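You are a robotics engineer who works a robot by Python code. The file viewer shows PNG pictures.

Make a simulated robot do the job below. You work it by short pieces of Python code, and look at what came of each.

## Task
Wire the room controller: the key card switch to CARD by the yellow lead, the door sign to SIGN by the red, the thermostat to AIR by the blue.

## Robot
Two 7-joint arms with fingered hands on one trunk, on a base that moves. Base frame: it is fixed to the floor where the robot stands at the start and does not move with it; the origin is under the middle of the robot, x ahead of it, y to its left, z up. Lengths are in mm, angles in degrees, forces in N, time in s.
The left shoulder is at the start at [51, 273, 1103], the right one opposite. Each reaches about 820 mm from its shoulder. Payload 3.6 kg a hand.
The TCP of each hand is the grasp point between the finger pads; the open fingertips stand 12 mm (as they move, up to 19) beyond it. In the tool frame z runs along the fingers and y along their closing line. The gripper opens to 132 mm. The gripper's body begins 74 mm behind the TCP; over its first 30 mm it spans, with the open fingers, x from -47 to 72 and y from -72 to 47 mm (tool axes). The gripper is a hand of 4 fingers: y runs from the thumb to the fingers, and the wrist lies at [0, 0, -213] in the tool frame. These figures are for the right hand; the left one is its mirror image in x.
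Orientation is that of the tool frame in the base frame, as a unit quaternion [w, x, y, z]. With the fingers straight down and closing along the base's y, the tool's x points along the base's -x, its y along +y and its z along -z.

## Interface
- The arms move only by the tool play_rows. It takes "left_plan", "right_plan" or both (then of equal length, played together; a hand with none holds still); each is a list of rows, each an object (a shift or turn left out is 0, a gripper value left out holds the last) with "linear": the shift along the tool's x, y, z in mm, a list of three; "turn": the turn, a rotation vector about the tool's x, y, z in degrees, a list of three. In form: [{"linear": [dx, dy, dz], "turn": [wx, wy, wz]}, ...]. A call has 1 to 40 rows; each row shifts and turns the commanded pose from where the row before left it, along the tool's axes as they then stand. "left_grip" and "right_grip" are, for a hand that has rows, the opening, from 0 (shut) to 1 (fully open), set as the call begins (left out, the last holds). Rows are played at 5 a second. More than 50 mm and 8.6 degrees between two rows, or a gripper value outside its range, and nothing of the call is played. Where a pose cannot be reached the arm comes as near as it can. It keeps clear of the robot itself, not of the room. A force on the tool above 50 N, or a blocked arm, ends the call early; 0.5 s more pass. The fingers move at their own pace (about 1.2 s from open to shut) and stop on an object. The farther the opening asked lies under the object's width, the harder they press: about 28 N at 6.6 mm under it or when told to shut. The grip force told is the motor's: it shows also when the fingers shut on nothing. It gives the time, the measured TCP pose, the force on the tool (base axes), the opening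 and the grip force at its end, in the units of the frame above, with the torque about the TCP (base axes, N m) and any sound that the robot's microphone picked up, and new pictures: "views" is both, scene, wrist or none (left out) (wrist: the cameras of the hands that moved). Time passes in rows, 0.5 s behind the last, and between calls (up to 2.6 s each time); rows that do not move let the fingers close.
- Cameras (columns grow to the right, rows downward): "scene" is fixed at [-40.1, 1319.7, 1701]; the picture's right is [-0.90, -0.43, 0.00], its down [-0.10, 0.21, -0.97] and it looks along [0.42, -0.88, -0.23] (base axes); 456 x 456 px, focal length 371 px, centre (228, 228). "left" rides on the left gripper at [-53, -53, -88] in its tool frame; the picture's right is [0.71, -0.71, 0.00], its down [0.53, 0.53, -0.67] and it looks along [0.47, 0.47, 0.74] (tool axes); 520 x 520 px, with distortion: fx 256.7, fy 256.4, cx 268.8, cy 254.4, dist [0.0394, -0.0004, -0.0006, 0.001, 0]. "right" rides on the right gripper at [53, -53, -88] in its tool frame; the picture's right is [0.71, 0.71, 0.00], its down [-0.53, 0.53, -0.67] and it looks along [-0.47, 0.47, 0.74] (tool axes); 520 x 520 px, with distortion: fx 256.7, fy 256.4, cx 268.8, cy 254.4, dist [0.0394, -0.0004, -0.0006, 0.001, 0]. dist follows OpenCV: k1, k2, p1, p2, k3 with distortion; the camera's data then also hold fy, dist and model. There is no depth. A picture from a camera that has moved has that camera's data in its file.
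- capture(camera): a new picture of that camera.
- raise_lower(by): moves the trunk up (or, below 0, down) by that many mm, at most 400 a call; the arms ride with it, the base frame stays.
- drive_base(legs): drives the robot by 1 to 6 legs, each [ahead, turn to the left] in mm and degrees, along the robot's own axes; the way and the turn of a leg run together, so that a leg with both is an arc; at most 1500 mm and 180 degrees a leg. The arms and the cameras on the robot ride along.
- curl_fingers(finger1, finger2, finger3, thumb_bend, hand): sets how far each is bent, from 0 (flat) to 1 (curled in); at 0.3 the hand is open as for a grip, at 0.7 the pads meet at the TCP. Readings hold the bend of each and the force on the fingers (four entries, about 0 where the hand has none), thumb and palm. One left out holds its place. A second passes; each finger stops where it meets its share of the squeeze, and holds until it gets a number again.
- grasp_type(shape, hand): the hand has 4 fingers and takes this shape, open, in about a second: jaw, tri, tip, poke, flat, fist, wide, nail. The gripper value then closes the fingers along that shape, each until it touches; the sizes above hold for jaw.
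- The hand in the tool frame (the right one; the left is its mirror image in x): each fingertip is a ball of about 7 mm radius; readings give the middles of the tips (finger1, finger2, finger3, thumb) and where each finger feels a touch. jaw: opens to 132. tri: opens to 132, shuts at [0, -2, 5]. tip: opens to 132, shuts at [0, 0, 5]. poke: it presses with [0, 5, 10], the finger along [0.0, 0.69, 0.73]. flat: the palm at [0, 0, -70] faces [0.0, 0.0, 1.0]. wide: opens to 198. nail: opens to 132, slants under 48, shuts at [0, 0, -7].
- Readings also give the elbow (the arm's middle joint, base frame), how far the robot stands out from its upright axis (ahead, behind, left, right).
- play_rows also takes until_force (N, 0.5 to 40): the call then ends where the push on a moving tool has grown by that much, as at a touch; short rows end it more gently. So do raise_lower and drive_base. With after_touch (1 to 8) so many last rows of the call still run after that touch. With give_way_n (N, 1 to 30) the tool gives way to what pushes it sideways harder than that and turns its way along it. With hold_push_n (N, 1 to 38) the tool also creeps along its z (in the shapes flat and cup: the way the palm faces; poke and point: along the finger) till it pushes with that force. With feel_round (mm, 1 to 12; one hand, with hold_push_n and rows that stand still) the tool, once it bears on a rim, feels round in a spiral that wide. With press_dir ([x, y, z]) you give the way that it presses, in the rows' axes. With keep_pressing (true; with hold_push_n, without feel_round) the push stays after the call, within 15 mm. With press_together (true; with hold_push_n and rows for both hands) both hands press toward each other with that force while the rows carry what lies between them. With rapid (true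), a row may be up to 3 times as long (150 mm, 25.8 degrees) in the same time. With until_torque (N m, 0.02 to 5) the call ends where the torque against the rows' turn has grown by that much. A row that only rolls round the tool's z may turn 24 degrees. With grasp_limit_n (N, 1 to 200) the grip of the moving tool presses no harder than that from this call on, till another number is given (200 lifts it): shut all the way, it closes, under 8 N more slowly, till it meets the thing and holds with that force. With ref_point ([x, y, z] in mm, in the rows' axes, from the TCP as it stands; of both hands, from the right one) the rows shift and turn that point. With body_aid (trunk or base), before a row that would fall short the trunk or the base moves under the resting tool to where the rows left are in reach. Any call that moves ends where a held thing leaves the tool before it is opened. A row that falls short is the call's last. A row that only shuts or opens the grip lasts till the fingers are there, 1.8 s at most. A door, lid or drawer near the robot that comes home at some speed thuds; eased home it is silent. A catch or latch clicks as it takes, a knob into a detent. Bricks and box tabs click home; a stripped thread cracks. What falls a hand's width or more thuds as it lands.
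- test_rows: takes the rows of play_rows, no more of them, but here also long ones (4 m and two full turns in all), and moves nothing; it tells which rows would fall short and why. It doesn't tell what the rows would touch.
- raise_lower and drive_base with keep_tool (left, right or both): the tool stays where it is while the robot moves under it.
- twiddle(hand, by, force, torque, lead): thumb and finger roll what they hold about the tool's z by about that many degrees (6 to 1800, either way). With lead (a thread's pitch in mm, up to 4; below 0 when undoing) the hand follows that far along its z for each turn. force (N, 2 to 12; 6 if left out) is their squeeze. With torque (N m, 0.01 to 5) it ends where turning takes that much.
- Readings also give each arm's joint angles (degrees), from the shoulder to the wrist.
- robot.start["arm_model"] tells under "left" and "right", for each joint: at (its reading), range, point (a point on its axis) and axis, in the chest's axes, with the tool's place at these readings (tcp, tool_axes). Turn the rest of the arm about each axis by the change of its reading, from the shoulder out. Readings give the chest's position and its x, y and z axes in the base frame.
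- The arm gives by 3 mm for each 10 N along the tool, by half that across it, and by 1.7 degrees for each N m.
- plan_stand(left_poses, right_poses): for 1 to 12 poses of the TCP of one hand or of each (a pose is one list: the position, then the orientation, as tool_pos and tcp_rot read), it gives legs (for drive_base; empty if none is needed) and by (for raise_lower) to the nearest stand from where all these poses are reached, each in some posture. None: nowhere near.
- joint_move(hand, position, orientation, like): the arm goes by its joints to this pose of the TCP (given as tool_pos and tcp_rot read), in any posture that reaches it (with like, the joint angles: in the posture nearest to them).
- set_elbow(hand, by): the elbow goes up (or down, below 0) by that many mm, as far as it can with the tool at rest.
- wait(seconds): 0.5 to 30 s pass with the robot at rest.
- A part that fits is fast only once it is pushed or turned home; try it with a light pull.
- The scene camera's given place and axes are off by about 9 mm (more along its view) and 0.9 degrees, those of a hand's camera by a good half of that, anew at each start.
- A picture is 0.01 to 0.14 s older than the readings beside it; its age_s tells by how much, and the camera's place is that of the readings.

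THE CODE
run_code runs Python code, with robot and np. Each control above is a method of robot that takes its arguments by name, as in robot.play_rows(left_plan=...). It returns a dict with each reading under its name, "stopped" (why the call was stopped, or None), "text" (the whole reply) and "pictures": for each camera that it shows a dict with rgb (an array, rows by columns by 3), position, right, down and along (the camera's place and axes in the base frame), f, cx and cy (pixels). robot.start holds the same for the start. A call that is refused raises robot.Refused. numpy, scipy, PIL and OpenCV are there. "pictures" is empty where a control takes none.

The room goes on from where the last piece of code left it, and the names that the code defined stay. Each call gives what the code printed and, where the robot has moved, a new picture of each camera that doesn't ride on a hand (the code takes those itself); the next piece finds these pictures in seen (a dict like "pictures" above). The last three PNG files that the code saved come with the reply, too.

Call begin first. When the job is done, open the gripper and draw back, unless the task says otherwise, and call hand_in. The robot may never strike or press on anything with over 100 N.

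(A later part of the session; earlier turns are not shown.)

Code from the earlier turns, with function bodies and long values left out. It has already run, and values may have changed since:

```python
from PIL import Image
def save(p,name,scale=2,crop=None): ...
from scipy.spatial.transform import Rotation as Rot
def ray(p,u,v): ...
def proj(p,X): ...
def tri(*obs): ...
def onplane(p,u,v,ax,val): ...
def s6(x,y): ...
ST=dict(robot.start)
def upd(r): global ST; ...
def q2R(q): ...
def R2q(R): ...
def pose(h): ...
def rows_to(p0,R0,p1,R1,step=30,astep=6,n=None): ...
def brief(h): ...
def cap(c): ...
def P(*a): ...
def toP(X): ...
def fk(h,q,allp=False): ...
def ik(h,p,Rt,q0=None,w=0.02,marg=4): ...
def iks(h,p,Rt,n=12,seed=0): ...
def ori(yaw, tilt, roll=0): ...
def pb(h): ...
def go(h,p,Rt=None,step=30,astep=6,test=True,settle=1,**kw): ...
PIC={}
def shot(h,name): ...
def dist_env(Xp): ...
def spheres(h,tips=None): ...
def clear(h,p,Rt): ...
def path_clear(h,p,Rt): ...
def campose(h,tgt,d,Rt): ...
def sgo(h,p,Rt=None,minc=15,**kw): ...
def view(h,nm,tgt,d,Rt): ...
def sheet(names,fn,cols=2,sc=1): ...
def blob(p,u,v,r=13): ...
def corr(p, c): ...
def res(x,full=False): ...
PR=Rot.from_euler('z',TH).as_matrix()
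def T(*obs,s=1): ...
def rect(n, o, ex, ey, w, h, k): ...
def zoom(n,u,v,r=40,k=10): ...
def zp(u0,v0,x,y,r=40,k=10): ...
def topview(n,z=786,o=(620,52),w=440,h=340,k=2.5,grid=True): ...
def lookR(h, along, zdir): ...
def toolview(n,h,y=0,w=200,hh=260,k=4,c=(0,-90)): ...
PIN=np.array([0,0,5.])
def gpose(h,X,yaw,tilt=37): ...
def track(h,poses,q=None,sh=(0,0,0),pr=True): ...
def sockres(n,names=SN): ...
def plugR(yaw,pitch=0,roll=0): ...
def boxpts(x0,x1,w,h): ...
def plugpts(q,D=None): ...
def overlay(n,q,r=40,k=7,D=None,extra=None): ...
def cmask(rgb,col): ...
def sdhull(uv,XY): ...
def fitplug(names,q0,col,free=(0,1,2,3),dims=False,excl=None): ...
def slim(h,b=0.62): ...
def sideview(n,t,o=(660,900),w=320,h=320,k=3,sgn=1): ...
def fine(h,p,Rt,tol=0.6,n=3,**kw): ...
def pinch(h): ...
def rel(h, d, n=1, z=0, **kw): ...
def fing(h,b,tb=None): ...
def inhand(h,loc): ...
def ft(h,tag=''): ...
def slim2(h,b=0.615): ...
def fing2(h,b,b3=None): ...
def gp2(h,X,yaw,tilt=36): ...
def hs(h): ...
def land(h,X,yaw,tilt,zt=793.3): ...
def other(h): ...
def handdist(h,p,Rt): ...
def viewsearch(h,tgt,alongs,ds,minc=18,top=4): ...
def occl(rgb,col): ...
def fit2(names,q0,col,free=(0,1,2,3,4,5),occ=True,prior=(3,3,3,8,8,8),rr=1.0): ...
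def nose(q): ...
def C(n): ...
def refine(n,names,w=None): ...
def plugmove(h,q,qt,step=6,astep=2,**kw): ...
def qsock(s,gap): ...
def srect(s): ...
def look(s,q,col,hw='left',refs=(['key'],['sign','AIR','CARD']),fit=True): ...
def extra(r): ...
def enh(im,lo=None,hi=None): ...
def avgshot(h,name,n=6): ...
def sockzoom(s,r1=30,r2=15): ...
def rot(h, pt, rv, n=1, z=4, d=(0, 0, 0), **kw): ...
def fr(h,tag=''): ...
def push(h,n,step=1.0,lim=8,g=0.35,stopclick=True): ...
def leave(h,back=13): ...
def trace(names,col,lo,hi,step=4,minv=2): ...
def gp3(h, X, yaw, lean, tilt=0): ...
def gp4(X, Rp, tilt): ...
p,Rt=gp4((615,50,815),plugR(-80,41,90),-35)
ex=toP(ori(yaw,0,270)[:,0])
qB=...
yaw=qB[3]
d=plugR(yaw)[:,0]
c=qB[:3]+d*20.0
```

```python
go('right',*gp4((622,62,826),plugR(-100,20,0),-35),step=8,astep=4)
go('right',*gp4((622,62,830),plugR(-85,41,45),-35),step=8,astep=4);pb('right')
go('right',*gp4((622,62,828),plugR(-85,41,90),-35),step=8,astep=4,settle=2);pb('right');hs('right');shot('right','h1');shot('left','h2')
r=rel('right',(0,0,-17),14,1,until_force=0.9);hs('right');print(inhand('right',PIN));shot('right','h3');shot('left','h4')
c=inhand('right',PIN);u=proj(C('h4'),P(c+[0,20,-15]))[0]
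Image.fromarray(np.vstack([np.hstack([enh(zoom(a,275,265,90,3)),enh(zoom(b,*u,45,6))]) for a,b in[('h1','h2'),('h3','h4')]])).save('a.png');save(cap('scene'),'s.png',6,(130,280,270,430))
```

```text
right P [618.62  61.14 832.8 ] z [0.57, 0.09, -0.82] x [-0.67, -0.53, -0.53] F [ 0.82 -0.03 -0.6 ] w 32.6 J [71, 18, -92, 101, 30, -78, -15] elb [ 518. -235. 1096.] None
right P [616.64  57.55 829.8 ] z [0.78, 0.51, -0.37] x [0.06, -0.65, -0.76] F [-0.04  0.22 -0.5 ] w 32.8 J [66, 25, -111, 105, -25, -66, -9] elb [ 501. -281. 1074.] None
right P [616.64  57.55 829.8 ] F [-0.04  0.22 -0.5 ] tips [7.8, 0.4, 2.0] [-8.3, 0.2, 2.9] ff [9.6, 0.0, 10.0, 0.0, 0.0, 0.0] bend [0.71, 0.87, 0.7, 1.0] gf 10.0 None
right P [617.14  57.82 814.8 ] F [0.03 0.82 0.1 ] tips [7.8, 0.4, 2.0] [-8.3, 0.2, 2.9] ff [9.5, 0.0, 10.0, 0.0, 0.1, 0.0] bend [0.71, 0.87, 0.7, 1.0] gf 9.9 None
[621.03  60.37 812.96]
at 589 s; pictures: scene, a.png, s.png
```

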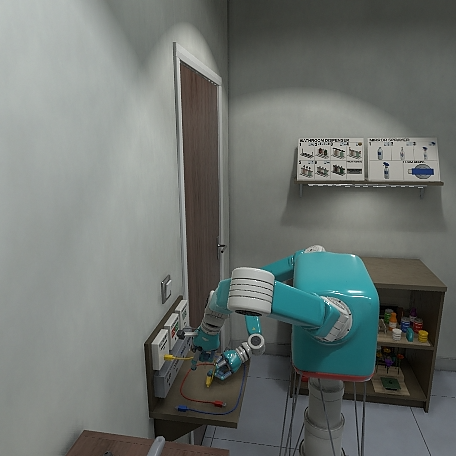

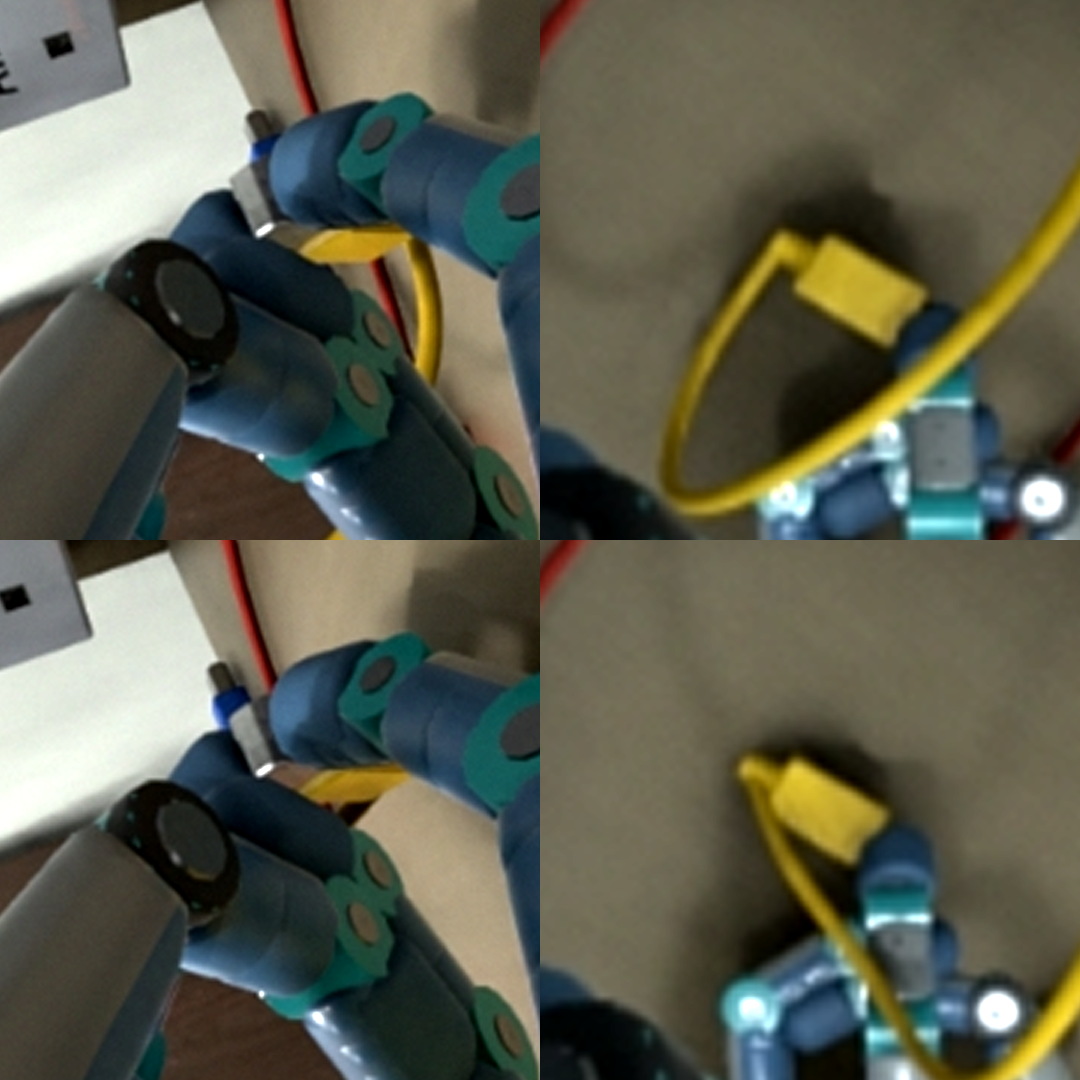

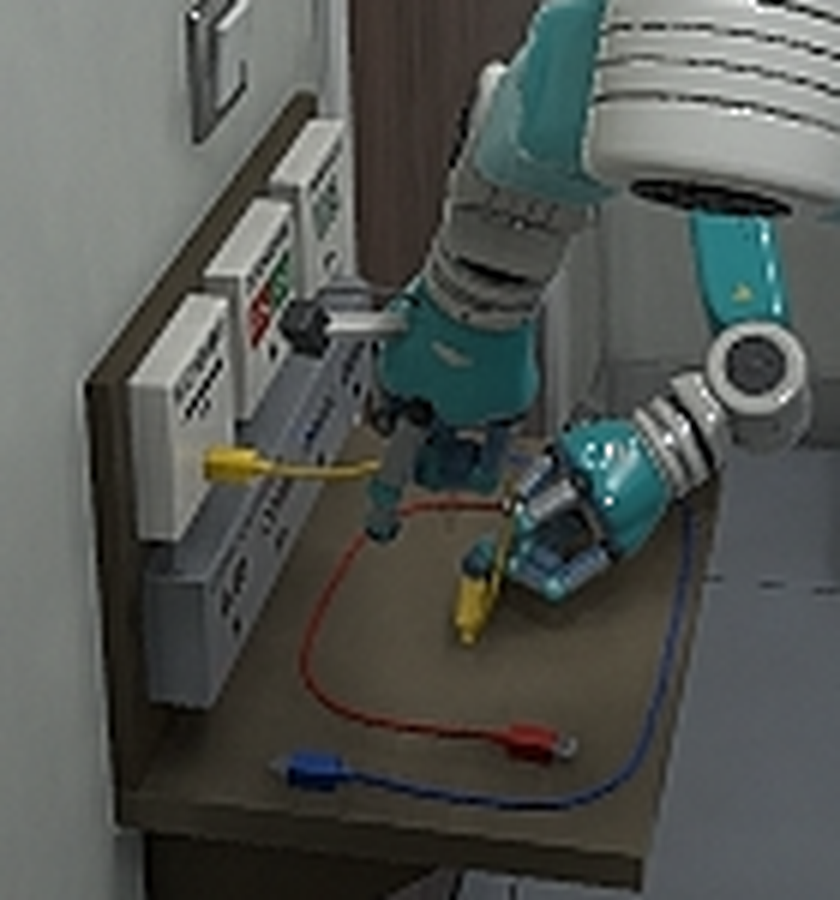

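```python
upd(robot.curl_fingers(finger3=0.66,hand='right'));hs('right');shot('left','h2')
d=plugR(-85)[:,0]
rel('right',d*12+[0,0,-1],8,1);shot('left','h4')
rel('right',d*20+[0,0,3],6,3);hs('right');shot('left','h6')
upd(robot.wait(seconds=3));shot('left','h7')
Image.fromarray(np.vstack([np.hstack([enh(zoom(a,*u,45,6)),enh(zoom(b,*u,45,6))]) for a,b in[('h2','h4'),('h6','h7')]])).save('a.png');save(cap('scene'),'s.png',6,(130,280,270,430))
```

```text
right P [617.14  57.82 814.8 ] F [ 0.2  -0.37 -0.6 ] tips [7.9, -0.6, 2.4] [-14.2, 0.3, 4.5] ff [0.0, 0.1, 0.0, 0.0, 0.0, 0.1] bend [0.7, 0.87, 0.66, 1.0] gf 0.0 None
right P [622.16  25.55 815.8 ] F [-0.   -0.73 -0.1 ] tips [7.9, -0.6, 2.4] [-14.2, 0.3, 4.5] ff [0.0, 0.1, 0.0, 0.0, 0.0, 0.1] bend [0.7, 0.87, 0.66, 1.0] gf 0.0 None
at 597 s; pictures: scene, a.png, s.png
```

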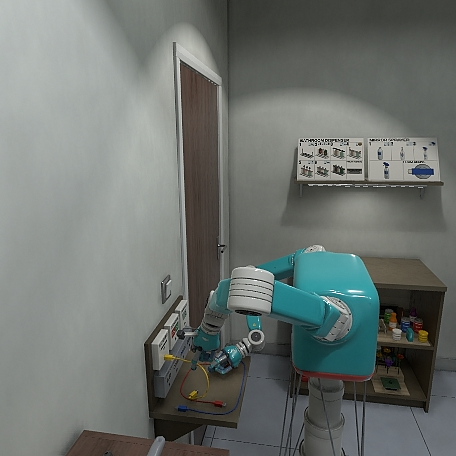

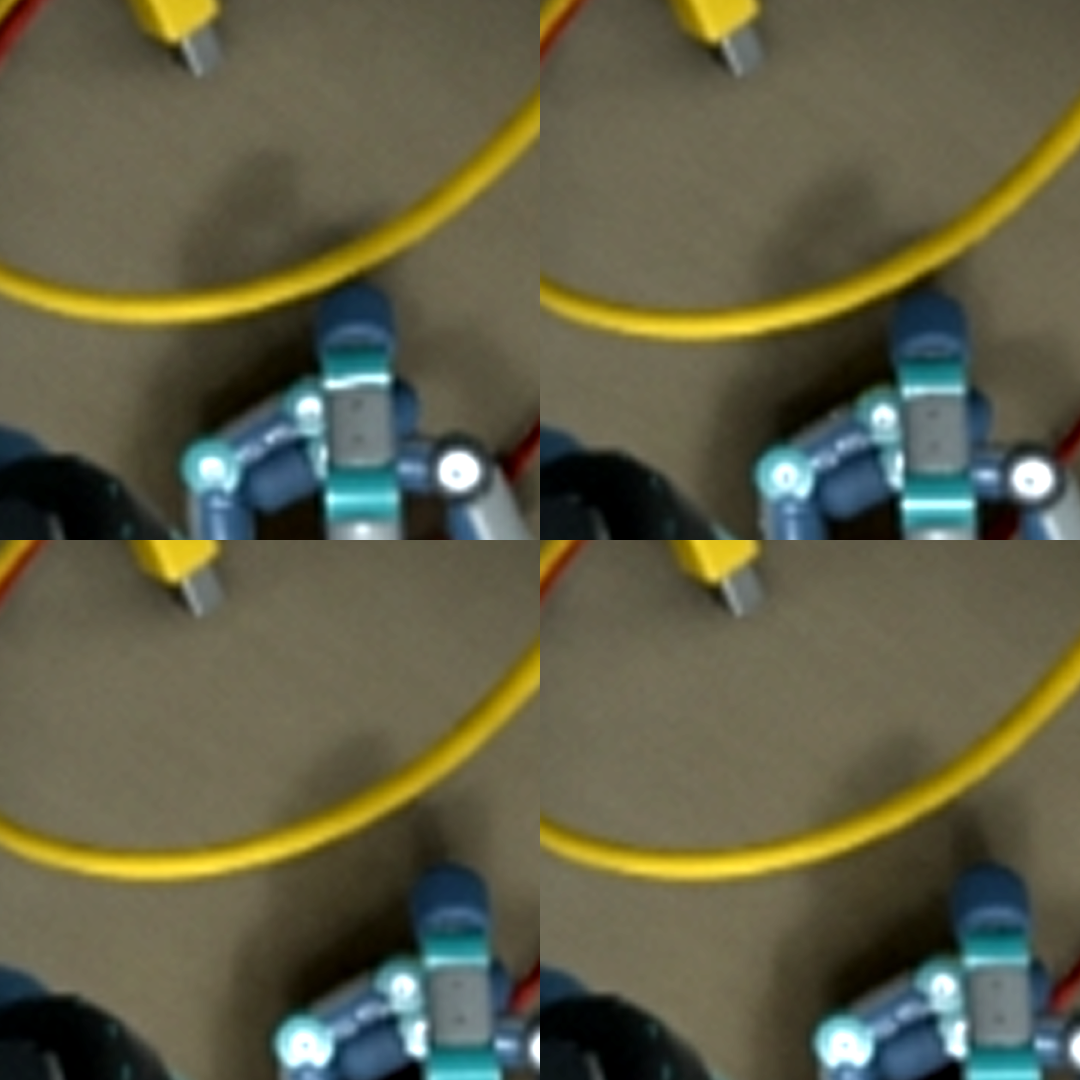

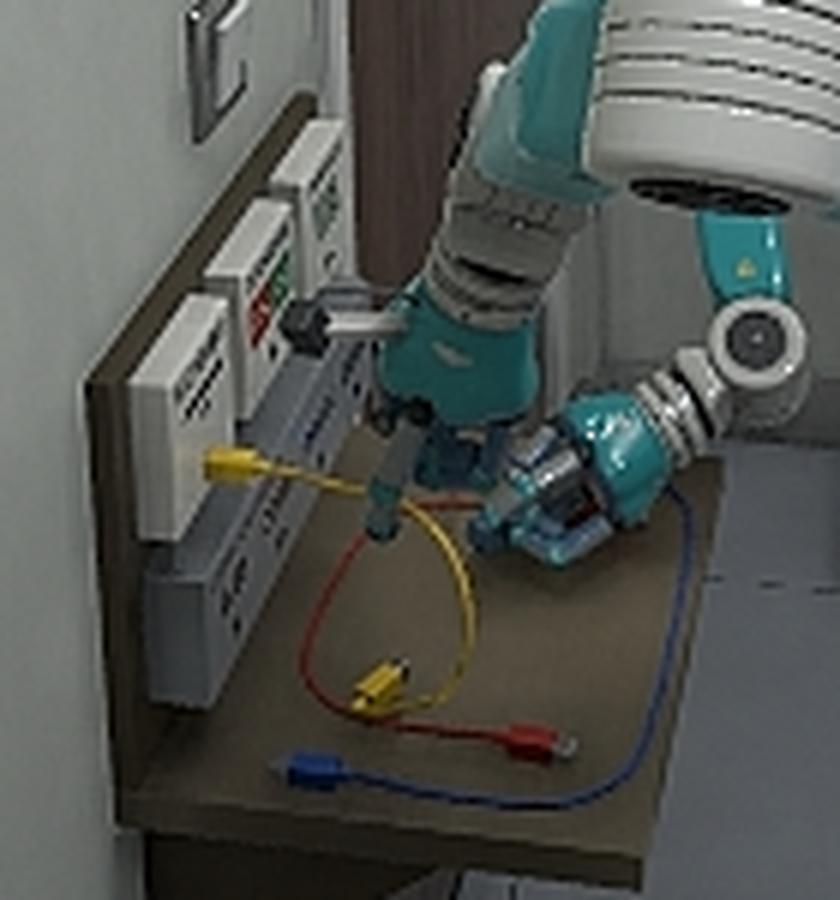

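```python
rel('right',(0,0,30),3,1);fing2('right',0.55)
go('right',*gp2('right',(630,60,845),-110,-10),step=12,settle=2);shot('right','h5')
go('right',*gp2('right',(650,95,830),-115,-20),step=12,settle=2);shot('right','h6');shot('left','h7')
X=toP(onplane(C('h7'),*(u+[-15,-47]),2,789));print(X)
Image.fromarray(np.hstack([enh(zoom(n,*proj(C(n),P(X))[0],54,5)) for n in ['h5','h6','h7']])).save('a.png')
```

```text
[664.34 144.95 789.  ]
at 605 s; pictures: scene, a.png
```

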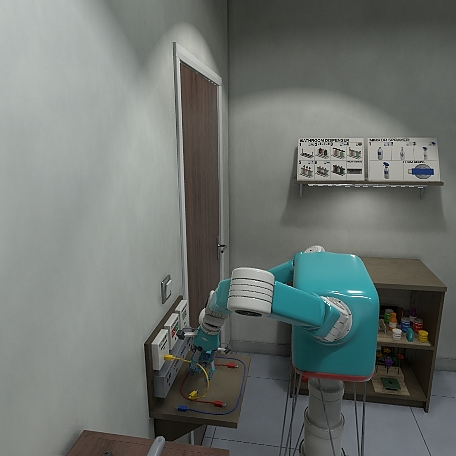

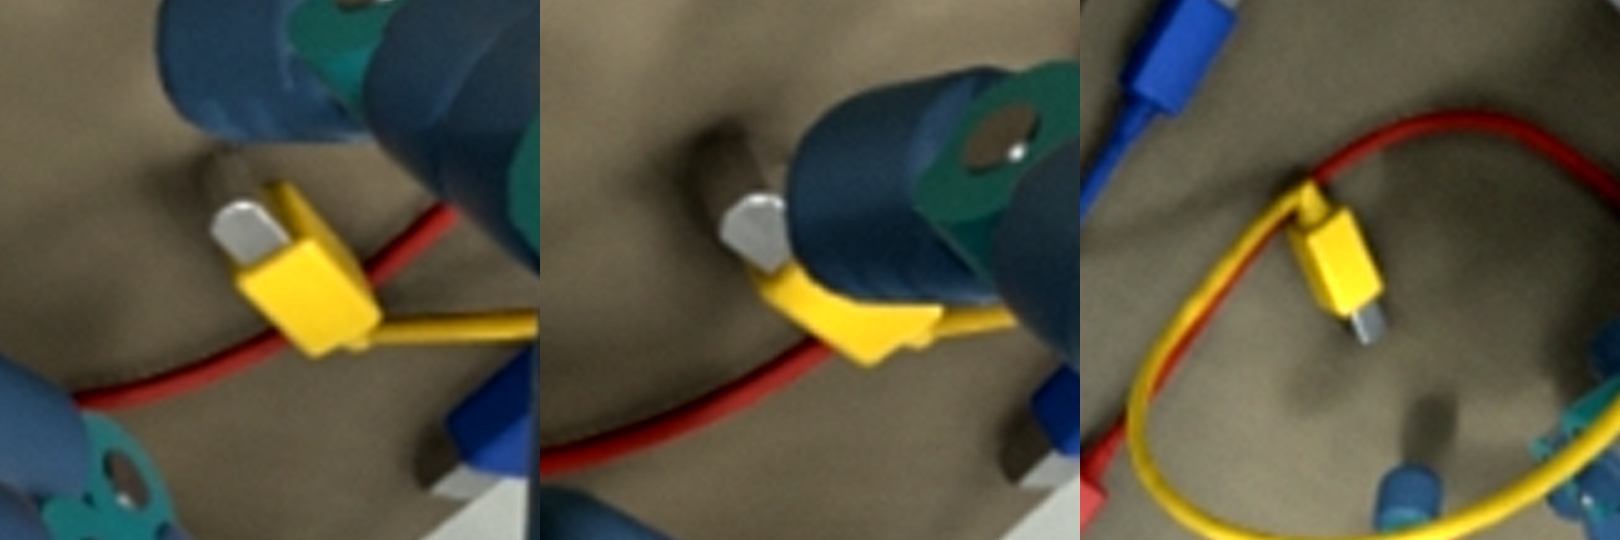

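```python
qB=np.r_[664,145,788.7,-118,0,90.]
for i in range(3): qB,e=fit2(['h5','h6','h7'],qB,'y',free=(0,1,2,3,4,5) if i==2 else (0,1,3));print(qB,e)
yaw=qB[3];d=plugR(yaw)[:,0];c=qB[:3]+d*20.0
fing2('right',0.62)
go('right',*gp2('right',(c[0]-3,c[1]-6,815),yaw,-35),step=10,astep=4,settle=2);pb('right');shot('right','h1');shot('left','h2')
Image.fromarray(np.hstack([overlay(n,qB,54,4) for n in ['h5','h7','h1','h2']])).save('a.png')
# finger1 joints from the hand's own picture
def intool(n,u,v,ax,val):
    p=PIC[n];o,w=ray(C(n),u,v);o=p['tR'].T@(o-p['tp']);w=p['tR'].T@w;return o+w*(val-o[ax])/w[ax]
print(intool('h1',545/1.5,355/1.5,1,-8.5),intool('h1',470/1.5,325/1.5,1,-8))
```

```text
[ 663.69  149.36  788.7  -112.91    0.     90.  ] 0.19425701925555638
[ 663.71  149.39  788.7  -112.87    0.     90.  ] 0.1932916004141958
[ 664.04  150.4   788.33 -114.33    0.11   80.16] 0.1415557024365633
right P [650.37 123.68 819.9 ] z [0.24, 0.52, -0.82] x [-0.91, 0.42, -0.0] F [-0.41 -0.71  0.5 ] w 38.6 J [55, 16, -68, 82, 52, -52, 7] elb [ 481. -248. 1027.] None
[ 39.07  -8.5  -33.86] [25.75 -8.   -9.74]
at 607 s; pictures: scene, a.png
```

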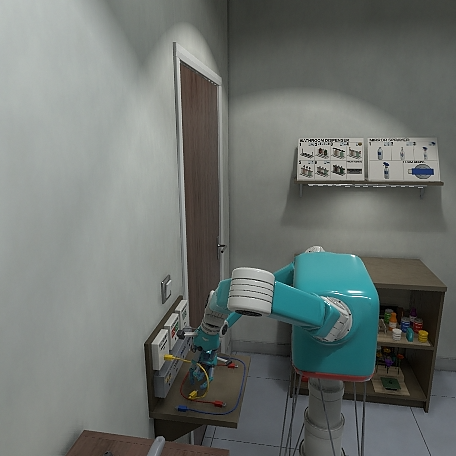

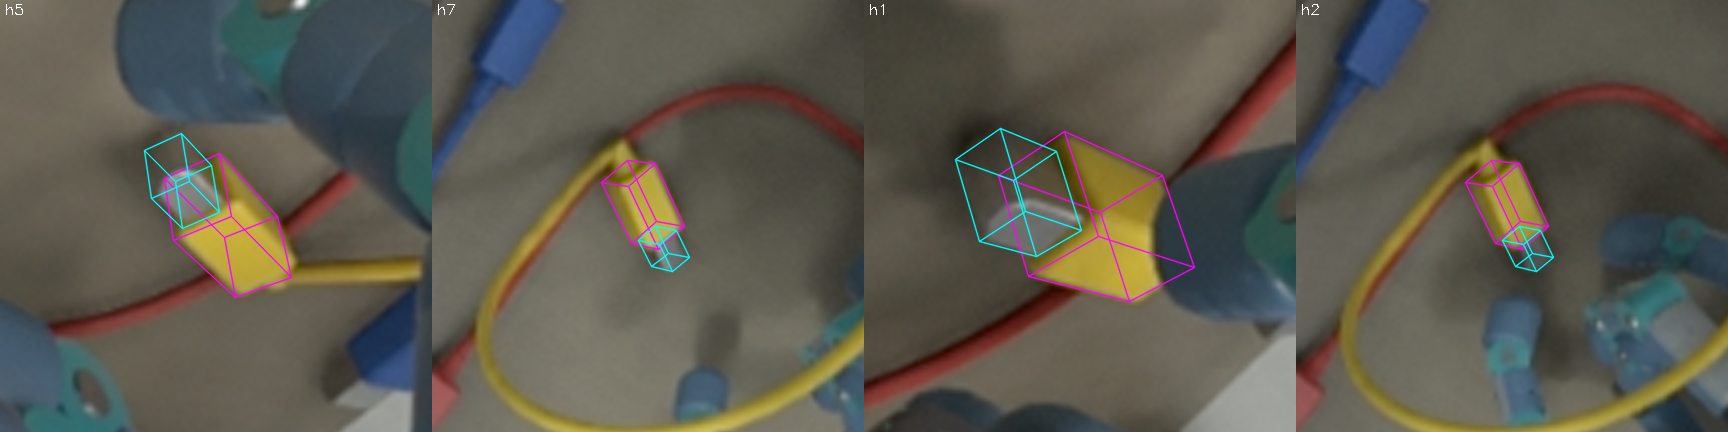

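```python
def handpts(h,b=0.68):
    s=1 if h=='right' else -1;k=(0.68-b)/0.06
    f=np.array([[34,0,-76],[39+4*k,0,-34],[25.7+7*k,0,-9.7+k],[11+9.5*k,0,4.7]])
    ch=[f,f*[-1,1,1],np.array([[0,-34,-76],[0,-23.4,-32.4],[0,5,-27],[0,23,-38]]),np.array([[0,35,-74],[0,36.9,-29.3],[0,11.3,-16.8],[0,-6,-22]])]
    c=[];r=[]
    for f in ch:
        for i in range(3):
            for u in np.linspace(0,1,6): c.append(f[i]*(1-u)+f[i+1]*u);r.append(8)
    for a,b_ in [((0,0,-105),36),((28,0,-88),17),((-28,0,-88),17),((0,28,-88),17),((0,-28,-88),17),((0,0,-150),36),((0,0,-180),36),((0,0,-213),52),((55*s,-55,-95),21),((38*s,-38,-100),8)]: c.append(a);r.append(b_)
    return np.array(c,float),np.array(r,float)
def hh(pa,pb_,ba=0.7,bb=0.62):
    c,r=handpts('right',ba);c2,r2=handpts('left',bb);A=c@pa[1].T+pa[0];B=c2@pb_[1].T+pb_[0]
    return (np.linalg.norm(A[:,None]-B[None],axis=2)-r[:,None]-r2[None]).min()
def henv(h,p,Rt,b=0.68):
    c,r=handpts(h,b);return (dist_env(toP(c@Rt.T+p))-r).min()
for Xc,yaw_,pit in [((600,20,875),-75,0),((600,10,870),-70,10),((610,0,870),-55,10)]:
    Xc=np.array(Xc,float);a=plugR(yaw_,pit)[:,0]
    for tl in (-35,-45):
        pr=gp4(Xc+20*a,plugR(yaw_,pit,90),tl);pl=gp4(Xc-3*a+2*plugR(yaw_,pit)[:,2],plugR(yaw_,pit,0),35)
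        print(Xc,yaw_,pit,tl,'hands %.1f'%hh(pr,pl),'env',round(henv('right',*pr)),round(henv('left',*pl)),np.round(ik('right',*pr,marg=8)[0]),round(ik('right',*pr,marg=8)[1],1),np.round(ik('left',*pl,marg=8)[0]),round(ik('left',*pl,marg=8)[1],1))
```

```text
[600.  20. 875.] -75 0 -35 hands 9.1 env 18 82 [  58.   42. -111.  105.  -75.  -56.   49.] 0.0 [  97.   30. -115.  105.   56.  -18. -134.] 0.0
[600.  20. 875.] -75 0 -45 hands 14.0 env 18 82 [ 18.  38. -54. 100.   2.  13. -57.] 0.0 [  97.   30. -115.  105.   56.  -18. -134.] 0.0
[600.  10. 870.] -70 10 -35 hands 9.1 env 35 81 [  59.   47. -108.  107.  -77.  -45.   43.] 0.0 [  81.   35. -103.  108.   32.  -25. -122.] 0.0
[600.  10. 870.] -70 10 -45 hands 14.0 env 37 81 [ 27.  45. -62. 102.   0.  10. -54.] 0.0 [  81.   35. -103.  108.   32.  -25. -122.] 0.0
[610.   0. 870.] -55 10 -35 hands 9.1 env 35 81 [ 33.  47. -66.  96.   3.  20. -54.] 0.0 [  81.   30. -102.  109.   22.  -41. -100.] 0.0
[610.   0. 870.] -55 10 -45 hands 14.0 env 37 81 [ 44.  47. -76.  89.   4.  31. -49.] 0.0 [  81.   30. -102.  109.   22.  -41. -100.] 0.0
at 607 s; pictures: none, as the robot has not moved
```

```python
qB,e=fit2(['h1','h2','h5'],qB,'y',free=(0,1,3,5));print(qB,e)
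yaw=qB[3];d=plugR(yaw)[:,0];c=qB[:3]+d*19.0
fine('right',*gp2('right',(c[0]-1,c[1]-2,802),yaw,-40),tol=0.5,n=4);r=go('right',*gp2('right',(c[0],c[1],789.8),yaw,-40),step=4,until_force=2,settle=2);hs('right');shot('right','h1');shot('left','h2')
fing2('right',0.675);fing2('right',0.8);hs('right');print(ST['right_touch'])
rel('right',(-6,-12,14),3,2);hs('right');shot('right','h3');shot('left','h4')
Image.fromarray(np.vstack([np.hstack([overlay('h1',qB,90,3),overlay('h2',qB,45,6)]),np.hstack([overlay('h3',qB,90,3),overlay('h4',qB,45,6)])])).save('a.png')
```

```text
[ 664.16  150.52  788.33 -115.22    0.11   80.46] 0.16487786570634458
right P [655.06 129.82 792.7 ] F [-0.77 -0.51 -0.5 ] tips [20.6, -0.4, 5.3] [-20.7, 0.5, 5.1] ff [0.0, 0.0, 0.3, 0.0, 0.0, 0.0] bend [0.63, 0.87, 0.62, 1.0] gf 0.2 None
right P [653.73 131.35 791.6 ] F [ 0.43  0.4  -0.9 ] tips [2.7, -0.5, -0.7] [-12.3, 0.2, 4.8] ff [9.5, 0.0, 9.6, 0.0, 0.0, 0.1] bend [0.74, 0.87, 0.67, 1.0] gf 10.2 None
[[-0.5, 0.0, 1.8], None, [-7.8, 0.2, 4.4], None]
right P [649.42 118.96 806.1 ] F [0.46 0.49 0.1 ] tips [2.7, -0.5, -0.7] [-12.3, 0.2, 4.8] ff [9.4, 0.0, 9.5, 0.0, 0.1, 0.1] bend [0.74, 0.87, 0.67, 1.0] gf 9.5 None
at 616 s; pictures: scene, a.png
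```

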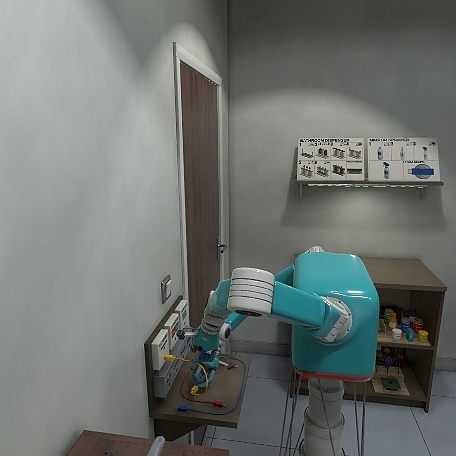

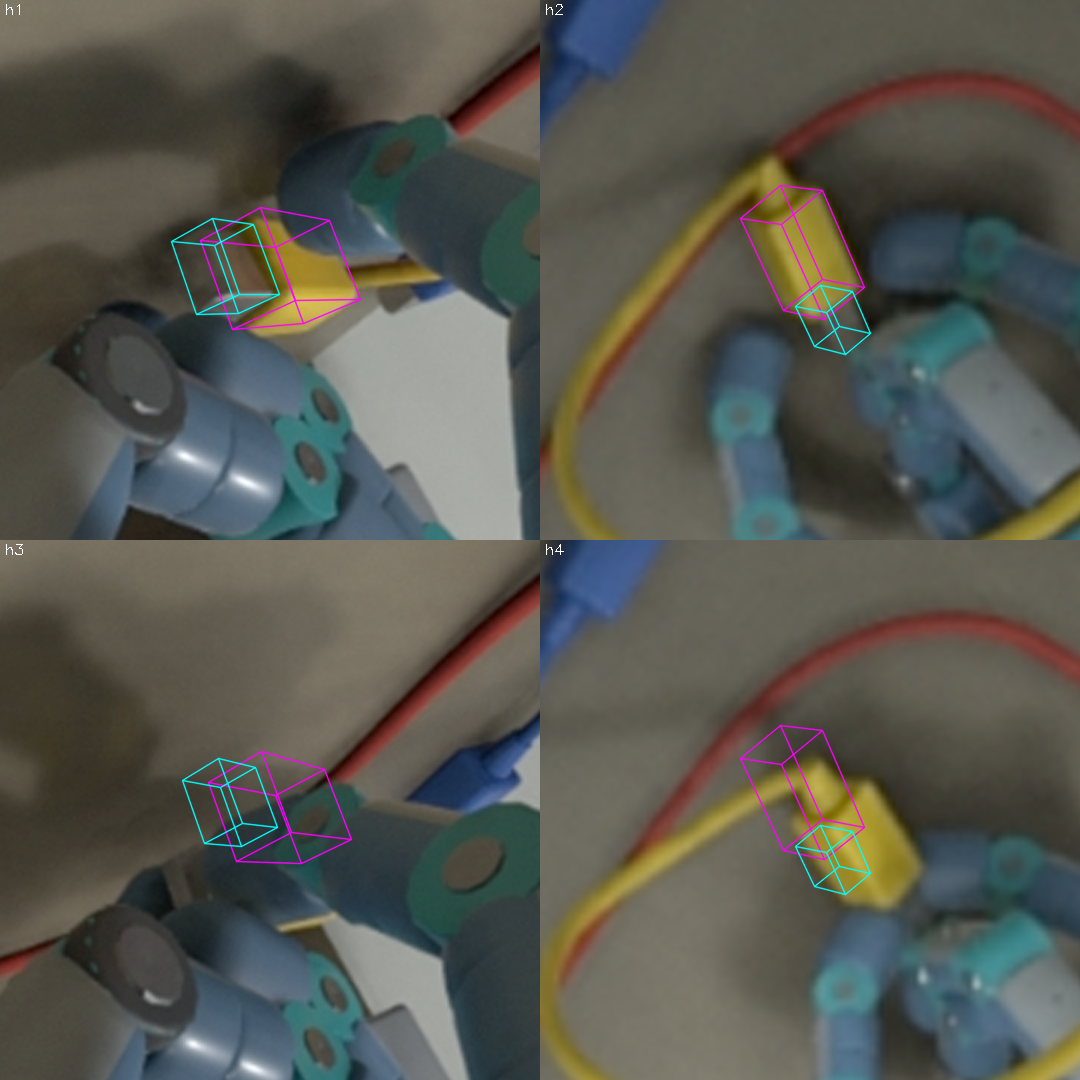

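```python
go('right',*gp4((620,40,835),plugR(-100,5,0),-40),step=10,astep=4)
go('right',*gp4((610,5,860),plugR(-80,10,45),-40),step=10,astep=4);pb('right')
Xc=np.array([600,10,870.]);a=plugR(-70,10)[:,0]
go('right',*gp4(Xc+19*a,plugR(-70,10,80),-40),step=10,astep=4,settle=2);pb('right');hs('right')
shot('right','h1');shot('left','h2');sheet(['h1','h2'],'a.png',2,1.5);save(cap('scene'),'s.png',6,(130,280,270,430))
```

```text
right P [604.7    0.84 862.4 ] z [0.44, 0.63, -0.64] x [-0.68, -0.24, -0.7] F [0.61 0.66 0.6 ] w 29.0 J [47, 46, -74, 117, 28, -39, -27] elb [ 433. -403. 1052.] None
right P [606.22 -11.16 874.1 ] z [0.5, 0.83, -0.24] x [-0.1, -0.22, -0.97] F [-0.22  0.69  0.8 ] w 28.7 J [28, 47, -63, 110, -5, -5, -40] elb [ 353. -426. 1000.] None
right P [606.22 -11.16 874.1 ] F [-0.22  0.69  0.8 ] tips [2.7, -0.5, -0.7] [-12.3, 0.2, 4.8] ff [9.5, 0.0, 9.7, 0.1, 0.1, 0.0] bend [0.74, 0.87, 0.67, 1.0] gf 9.9 None
at 624 s; pictures: scene, a.png, s.png
```

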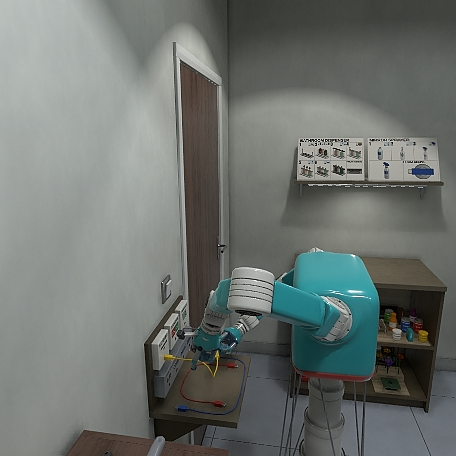

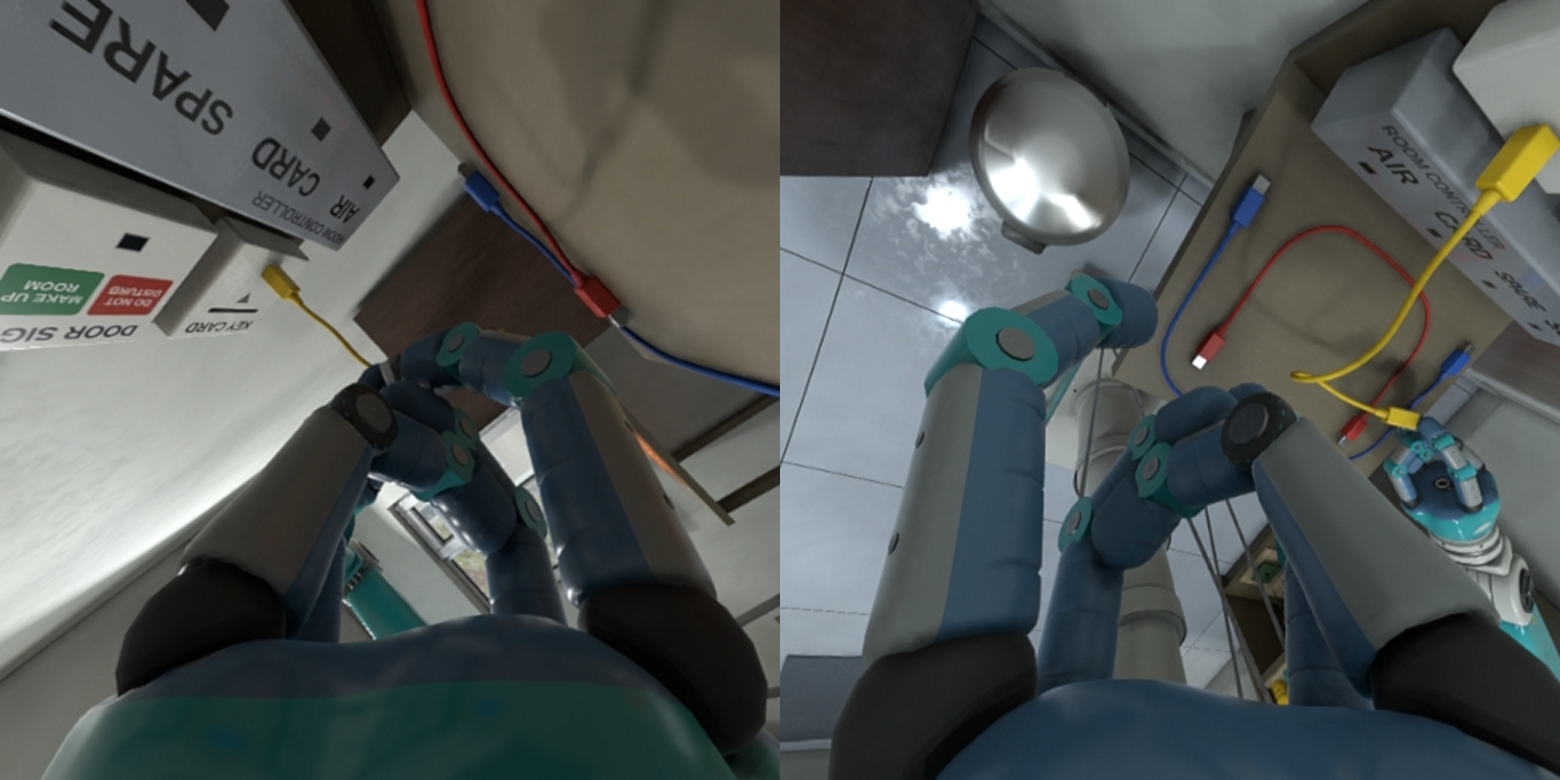

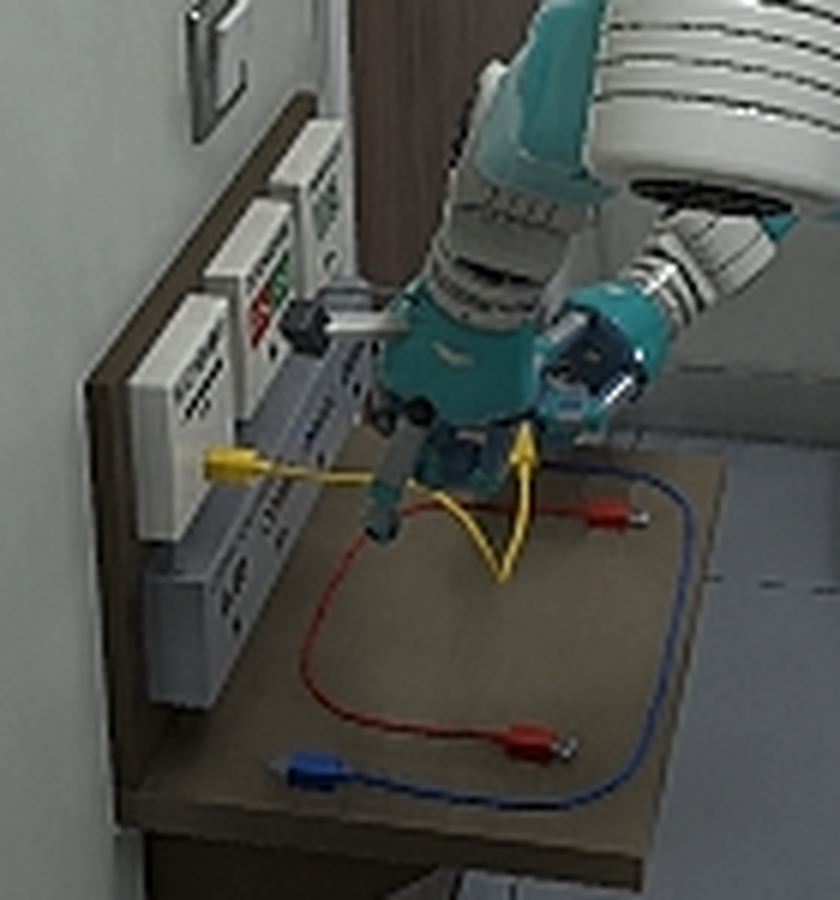

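```python
def gohh(h,p,Rt,minh=12,**kw):
    p0,R0_=pose(h);rv=Rot.from_matrix(R0_.T@Rt).as_rotvec();m=1e9;me=1e9
    for s in np.linspace(0,1,15):
        ps=(p0+(p-p0)*s,R0_@Rot.from_rotvec(rv*s).as_matrix())
        m=min(m,hh(ps,pose('left')) if h=='right' else hh(pose('right'),ps));me=min(me,henv(h,*ps))
    print('hands %.1f env %.1f'%(m,me))
    if m<minh or me<-0.5: raise RuntimeError('too near')
    return go(h,p,Rt,**kw)
fing2('left',0.58)
gohh('left',*gp2('left',(570,130,1000),-50,35),step=20);pb('left')
gohh('left',*gp2('left',(590,40,945),-70,40),step=15,settle=2);pb('left');shot('left','i1')
gohh('left',*gp2('left',(575,45,930),-40,30),step=15,settle=2);pb('left');shot('left','i2')
gohh('left',*gp2('left',(610,50,925),-100,35),step=15,settle=2);pb('left');shot('left','i3')
Image.fromarray(np.hstack([enh(zoom(n,*proj(C(n),P(Xc))[0],66,4)) for n in ['i1','i2','i3']])).save('a.png')
```

```text
hands 156.5 env 142.3
left P [ 567.51  134.14 1004.  ] z [0.37, -0.44, -0.82] x [-0.77, -0.64, -0.0] F [-1.46 -0.72  0.1 ] w 42.1 J [109, 56, -111, 137, 49, -39, -104] elb [ 486.  467. 1341.] None
hands 55.8 env 98.9
left P [588.61  43.08 949.4 ] z [0.22, -0.61, -0.76] x [-0.94, -0.34, -0.0] F [-0.16  0.15  0.2 ] w 42.0 J [102, 40, -112, 118, 42, -21, -115] elb [ 528.  402. 1291.] None
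hands 51.2 env 99.5
left P [574.32  45.13 934.9 ] z [0.38, -0.32, -0.87] x [-0.64, -0.77, -0.0] F [ 0.48 -0.14 -0.1 ] w 42.0 J [102, 31, -105, 120, 51, -52, -90] elb [ 538.  353. 1280.] None
hands 49.5 env 64.8
left P [608.61  53.53 930.  ] z [-0.1, -0.56, -0.82] x [-0.98, 0.18, -0.0] F [-0.95  0.69 -0.1 ] w 42.1 J [120, 20, -144, 97, 47, 27, -127] elb [ 515.  278. 1350.] None
at 634 s; pictures: scene, a.png
```

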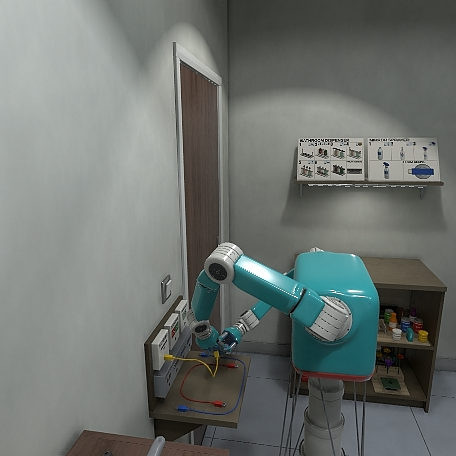

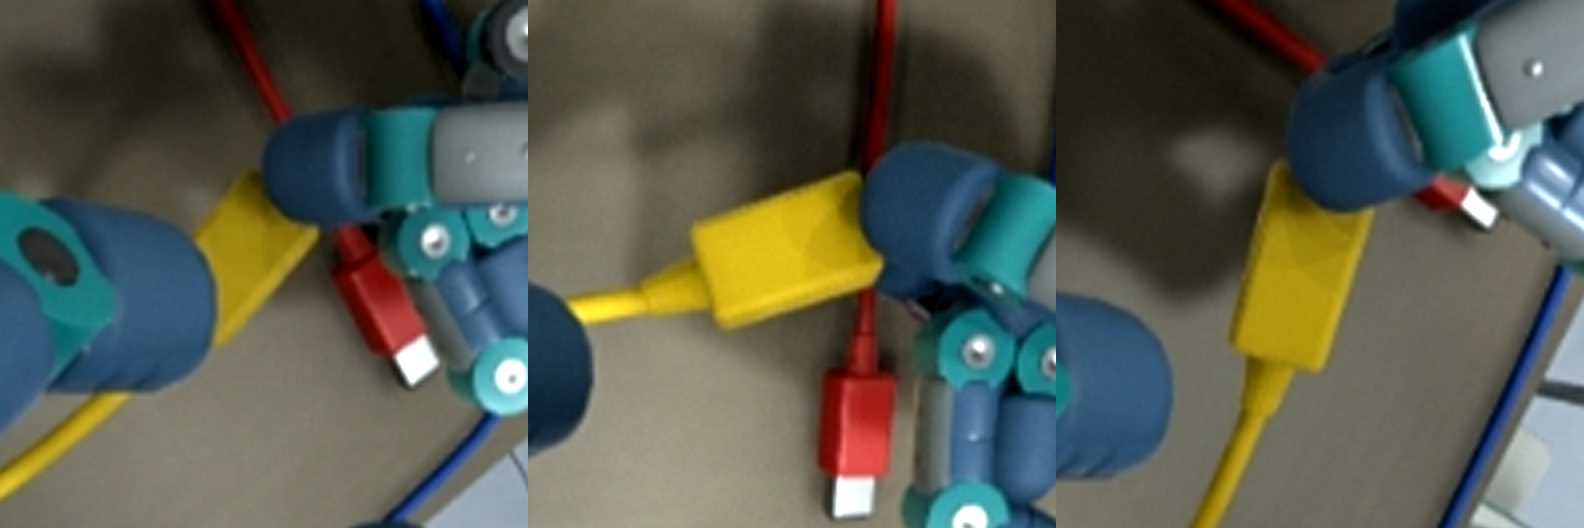

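```python
best=None
for r0 in (-25,0,25):
  for p0_ in (-5,15):
    q=np.r_[Xc+[0,2,2],-68,p0_,r0]
    for i in range(2): q,e=fit2(['i1','i2','i3','h2'],q,'y',prior=(10,10,10,30,30,30))
    print(q,round(e,3))
    if best is None or e<best[1]: best=(q,e)
qB=best[0]
Image.fromarray(np.hstack([overlay(n,qB,r_,k_) for n,r_,k_ in [('i1',50,4),('i2',50,4),('i3',50,4),('h2',20,10)]])).save('a.png')
print(inhand('right',ST['right_touch'][0]),inhand('right',ST['right_touch'][2]))
```

```text
[601.82  10.33 866.16 -68.73  24.16 -22.24] 0.232
[601.82  10.33 866.16 -68.73  24.16 -22.24] 0.232
[601.82  10.33 866.16 -68.73  24.16 -22.24] 0.232
[601.82  10.33 866.16 -68.73  24.16 -22.24] 0.232
[601.79  10.24 866.85 -69.15  21.94  45.5 ] 0.247
[601.79  10.24 866.85 -69.15  21.94  45.5 ] 0.247
[608.46  -9.11 875.04] [608.6   -5.61 881.97]
at 634 s; pictures: a.png
```

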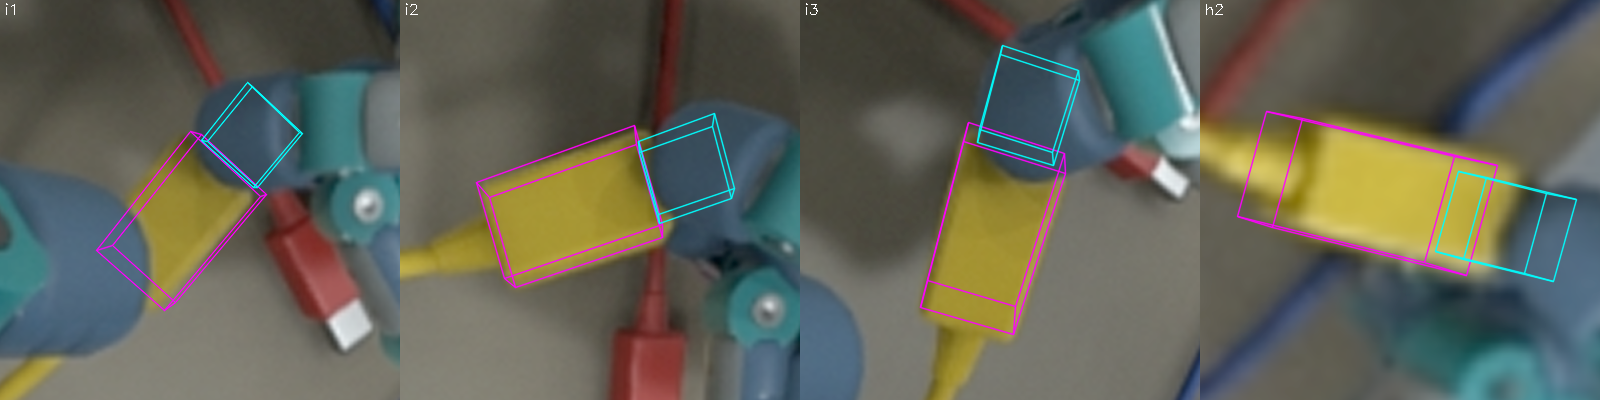

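```python
shot('left','h1');shot('right','h2')
Image.fromarray(np.hstack([PIC['h1']['rgb'],PIC['h2']['rgb']])).resize((2080,1040),Image.LANCZOS).save('a.png')
save(cap('scene'),'s.png',6,(130,280,270,430))
print(qB)
```

```text
[601.82  10.33 866.16 -68.73  24.16 -22.24]
at 634 s; pictures: s.png
```

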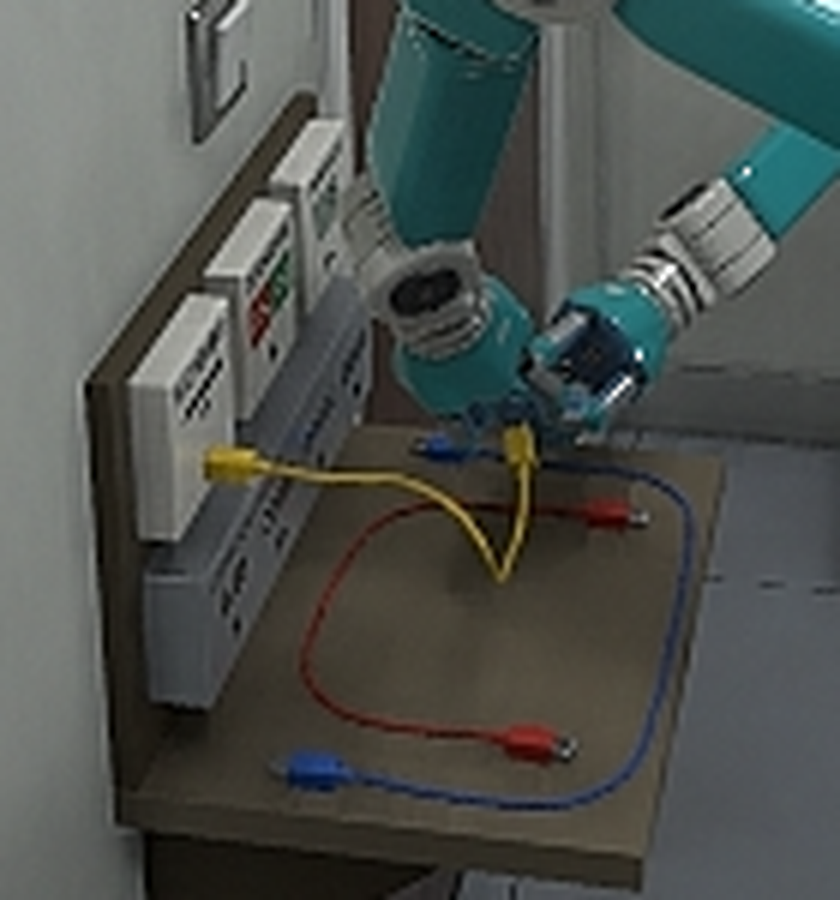

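```python
sheet(['h1','h2'],'a.png',2,1.3)
Image.fromarray(np.hstack([overlay('h1',qB,50,6),overlay('h2',qB,75,4)])).save('b.png')
pb('left');pb('right');hs('right')
```

```text
left P [608.61  53.53 930.  ] z [-0.1, -0.56, -0.82] x [-0.98, 0.18, -0.0] F [-0.95  0.69 -0.1 ] w 42.1 J [120, 20, -144, 97, 47, 27, -127] elb [ 515.  278. 1350.] None
right P [606.12 -11.13 874.  ] z [0.5, 0.83, -0.24] x [-0.1, -0.22, -0.97] F [ 0.89  0.57 -0.3 ] w 29.0 J [28, 47, -63, 110, -5, -5, -40] elb [ 353. -426. 1000.] None
right P [606.12 -11.13 874.  ] F [ 0.89  0.57 -0.3 ] tips [2.7, -0.5, -0.7] [-12.3, 0.2, 4.8] ff [9.6, 0.1, 9.6, 0.0, 0.1, 0.1] bend [0.74, 0.87, 0.67, 1.0] gf 9.5 None
at 634 s; pictures: a.png, b.png
```

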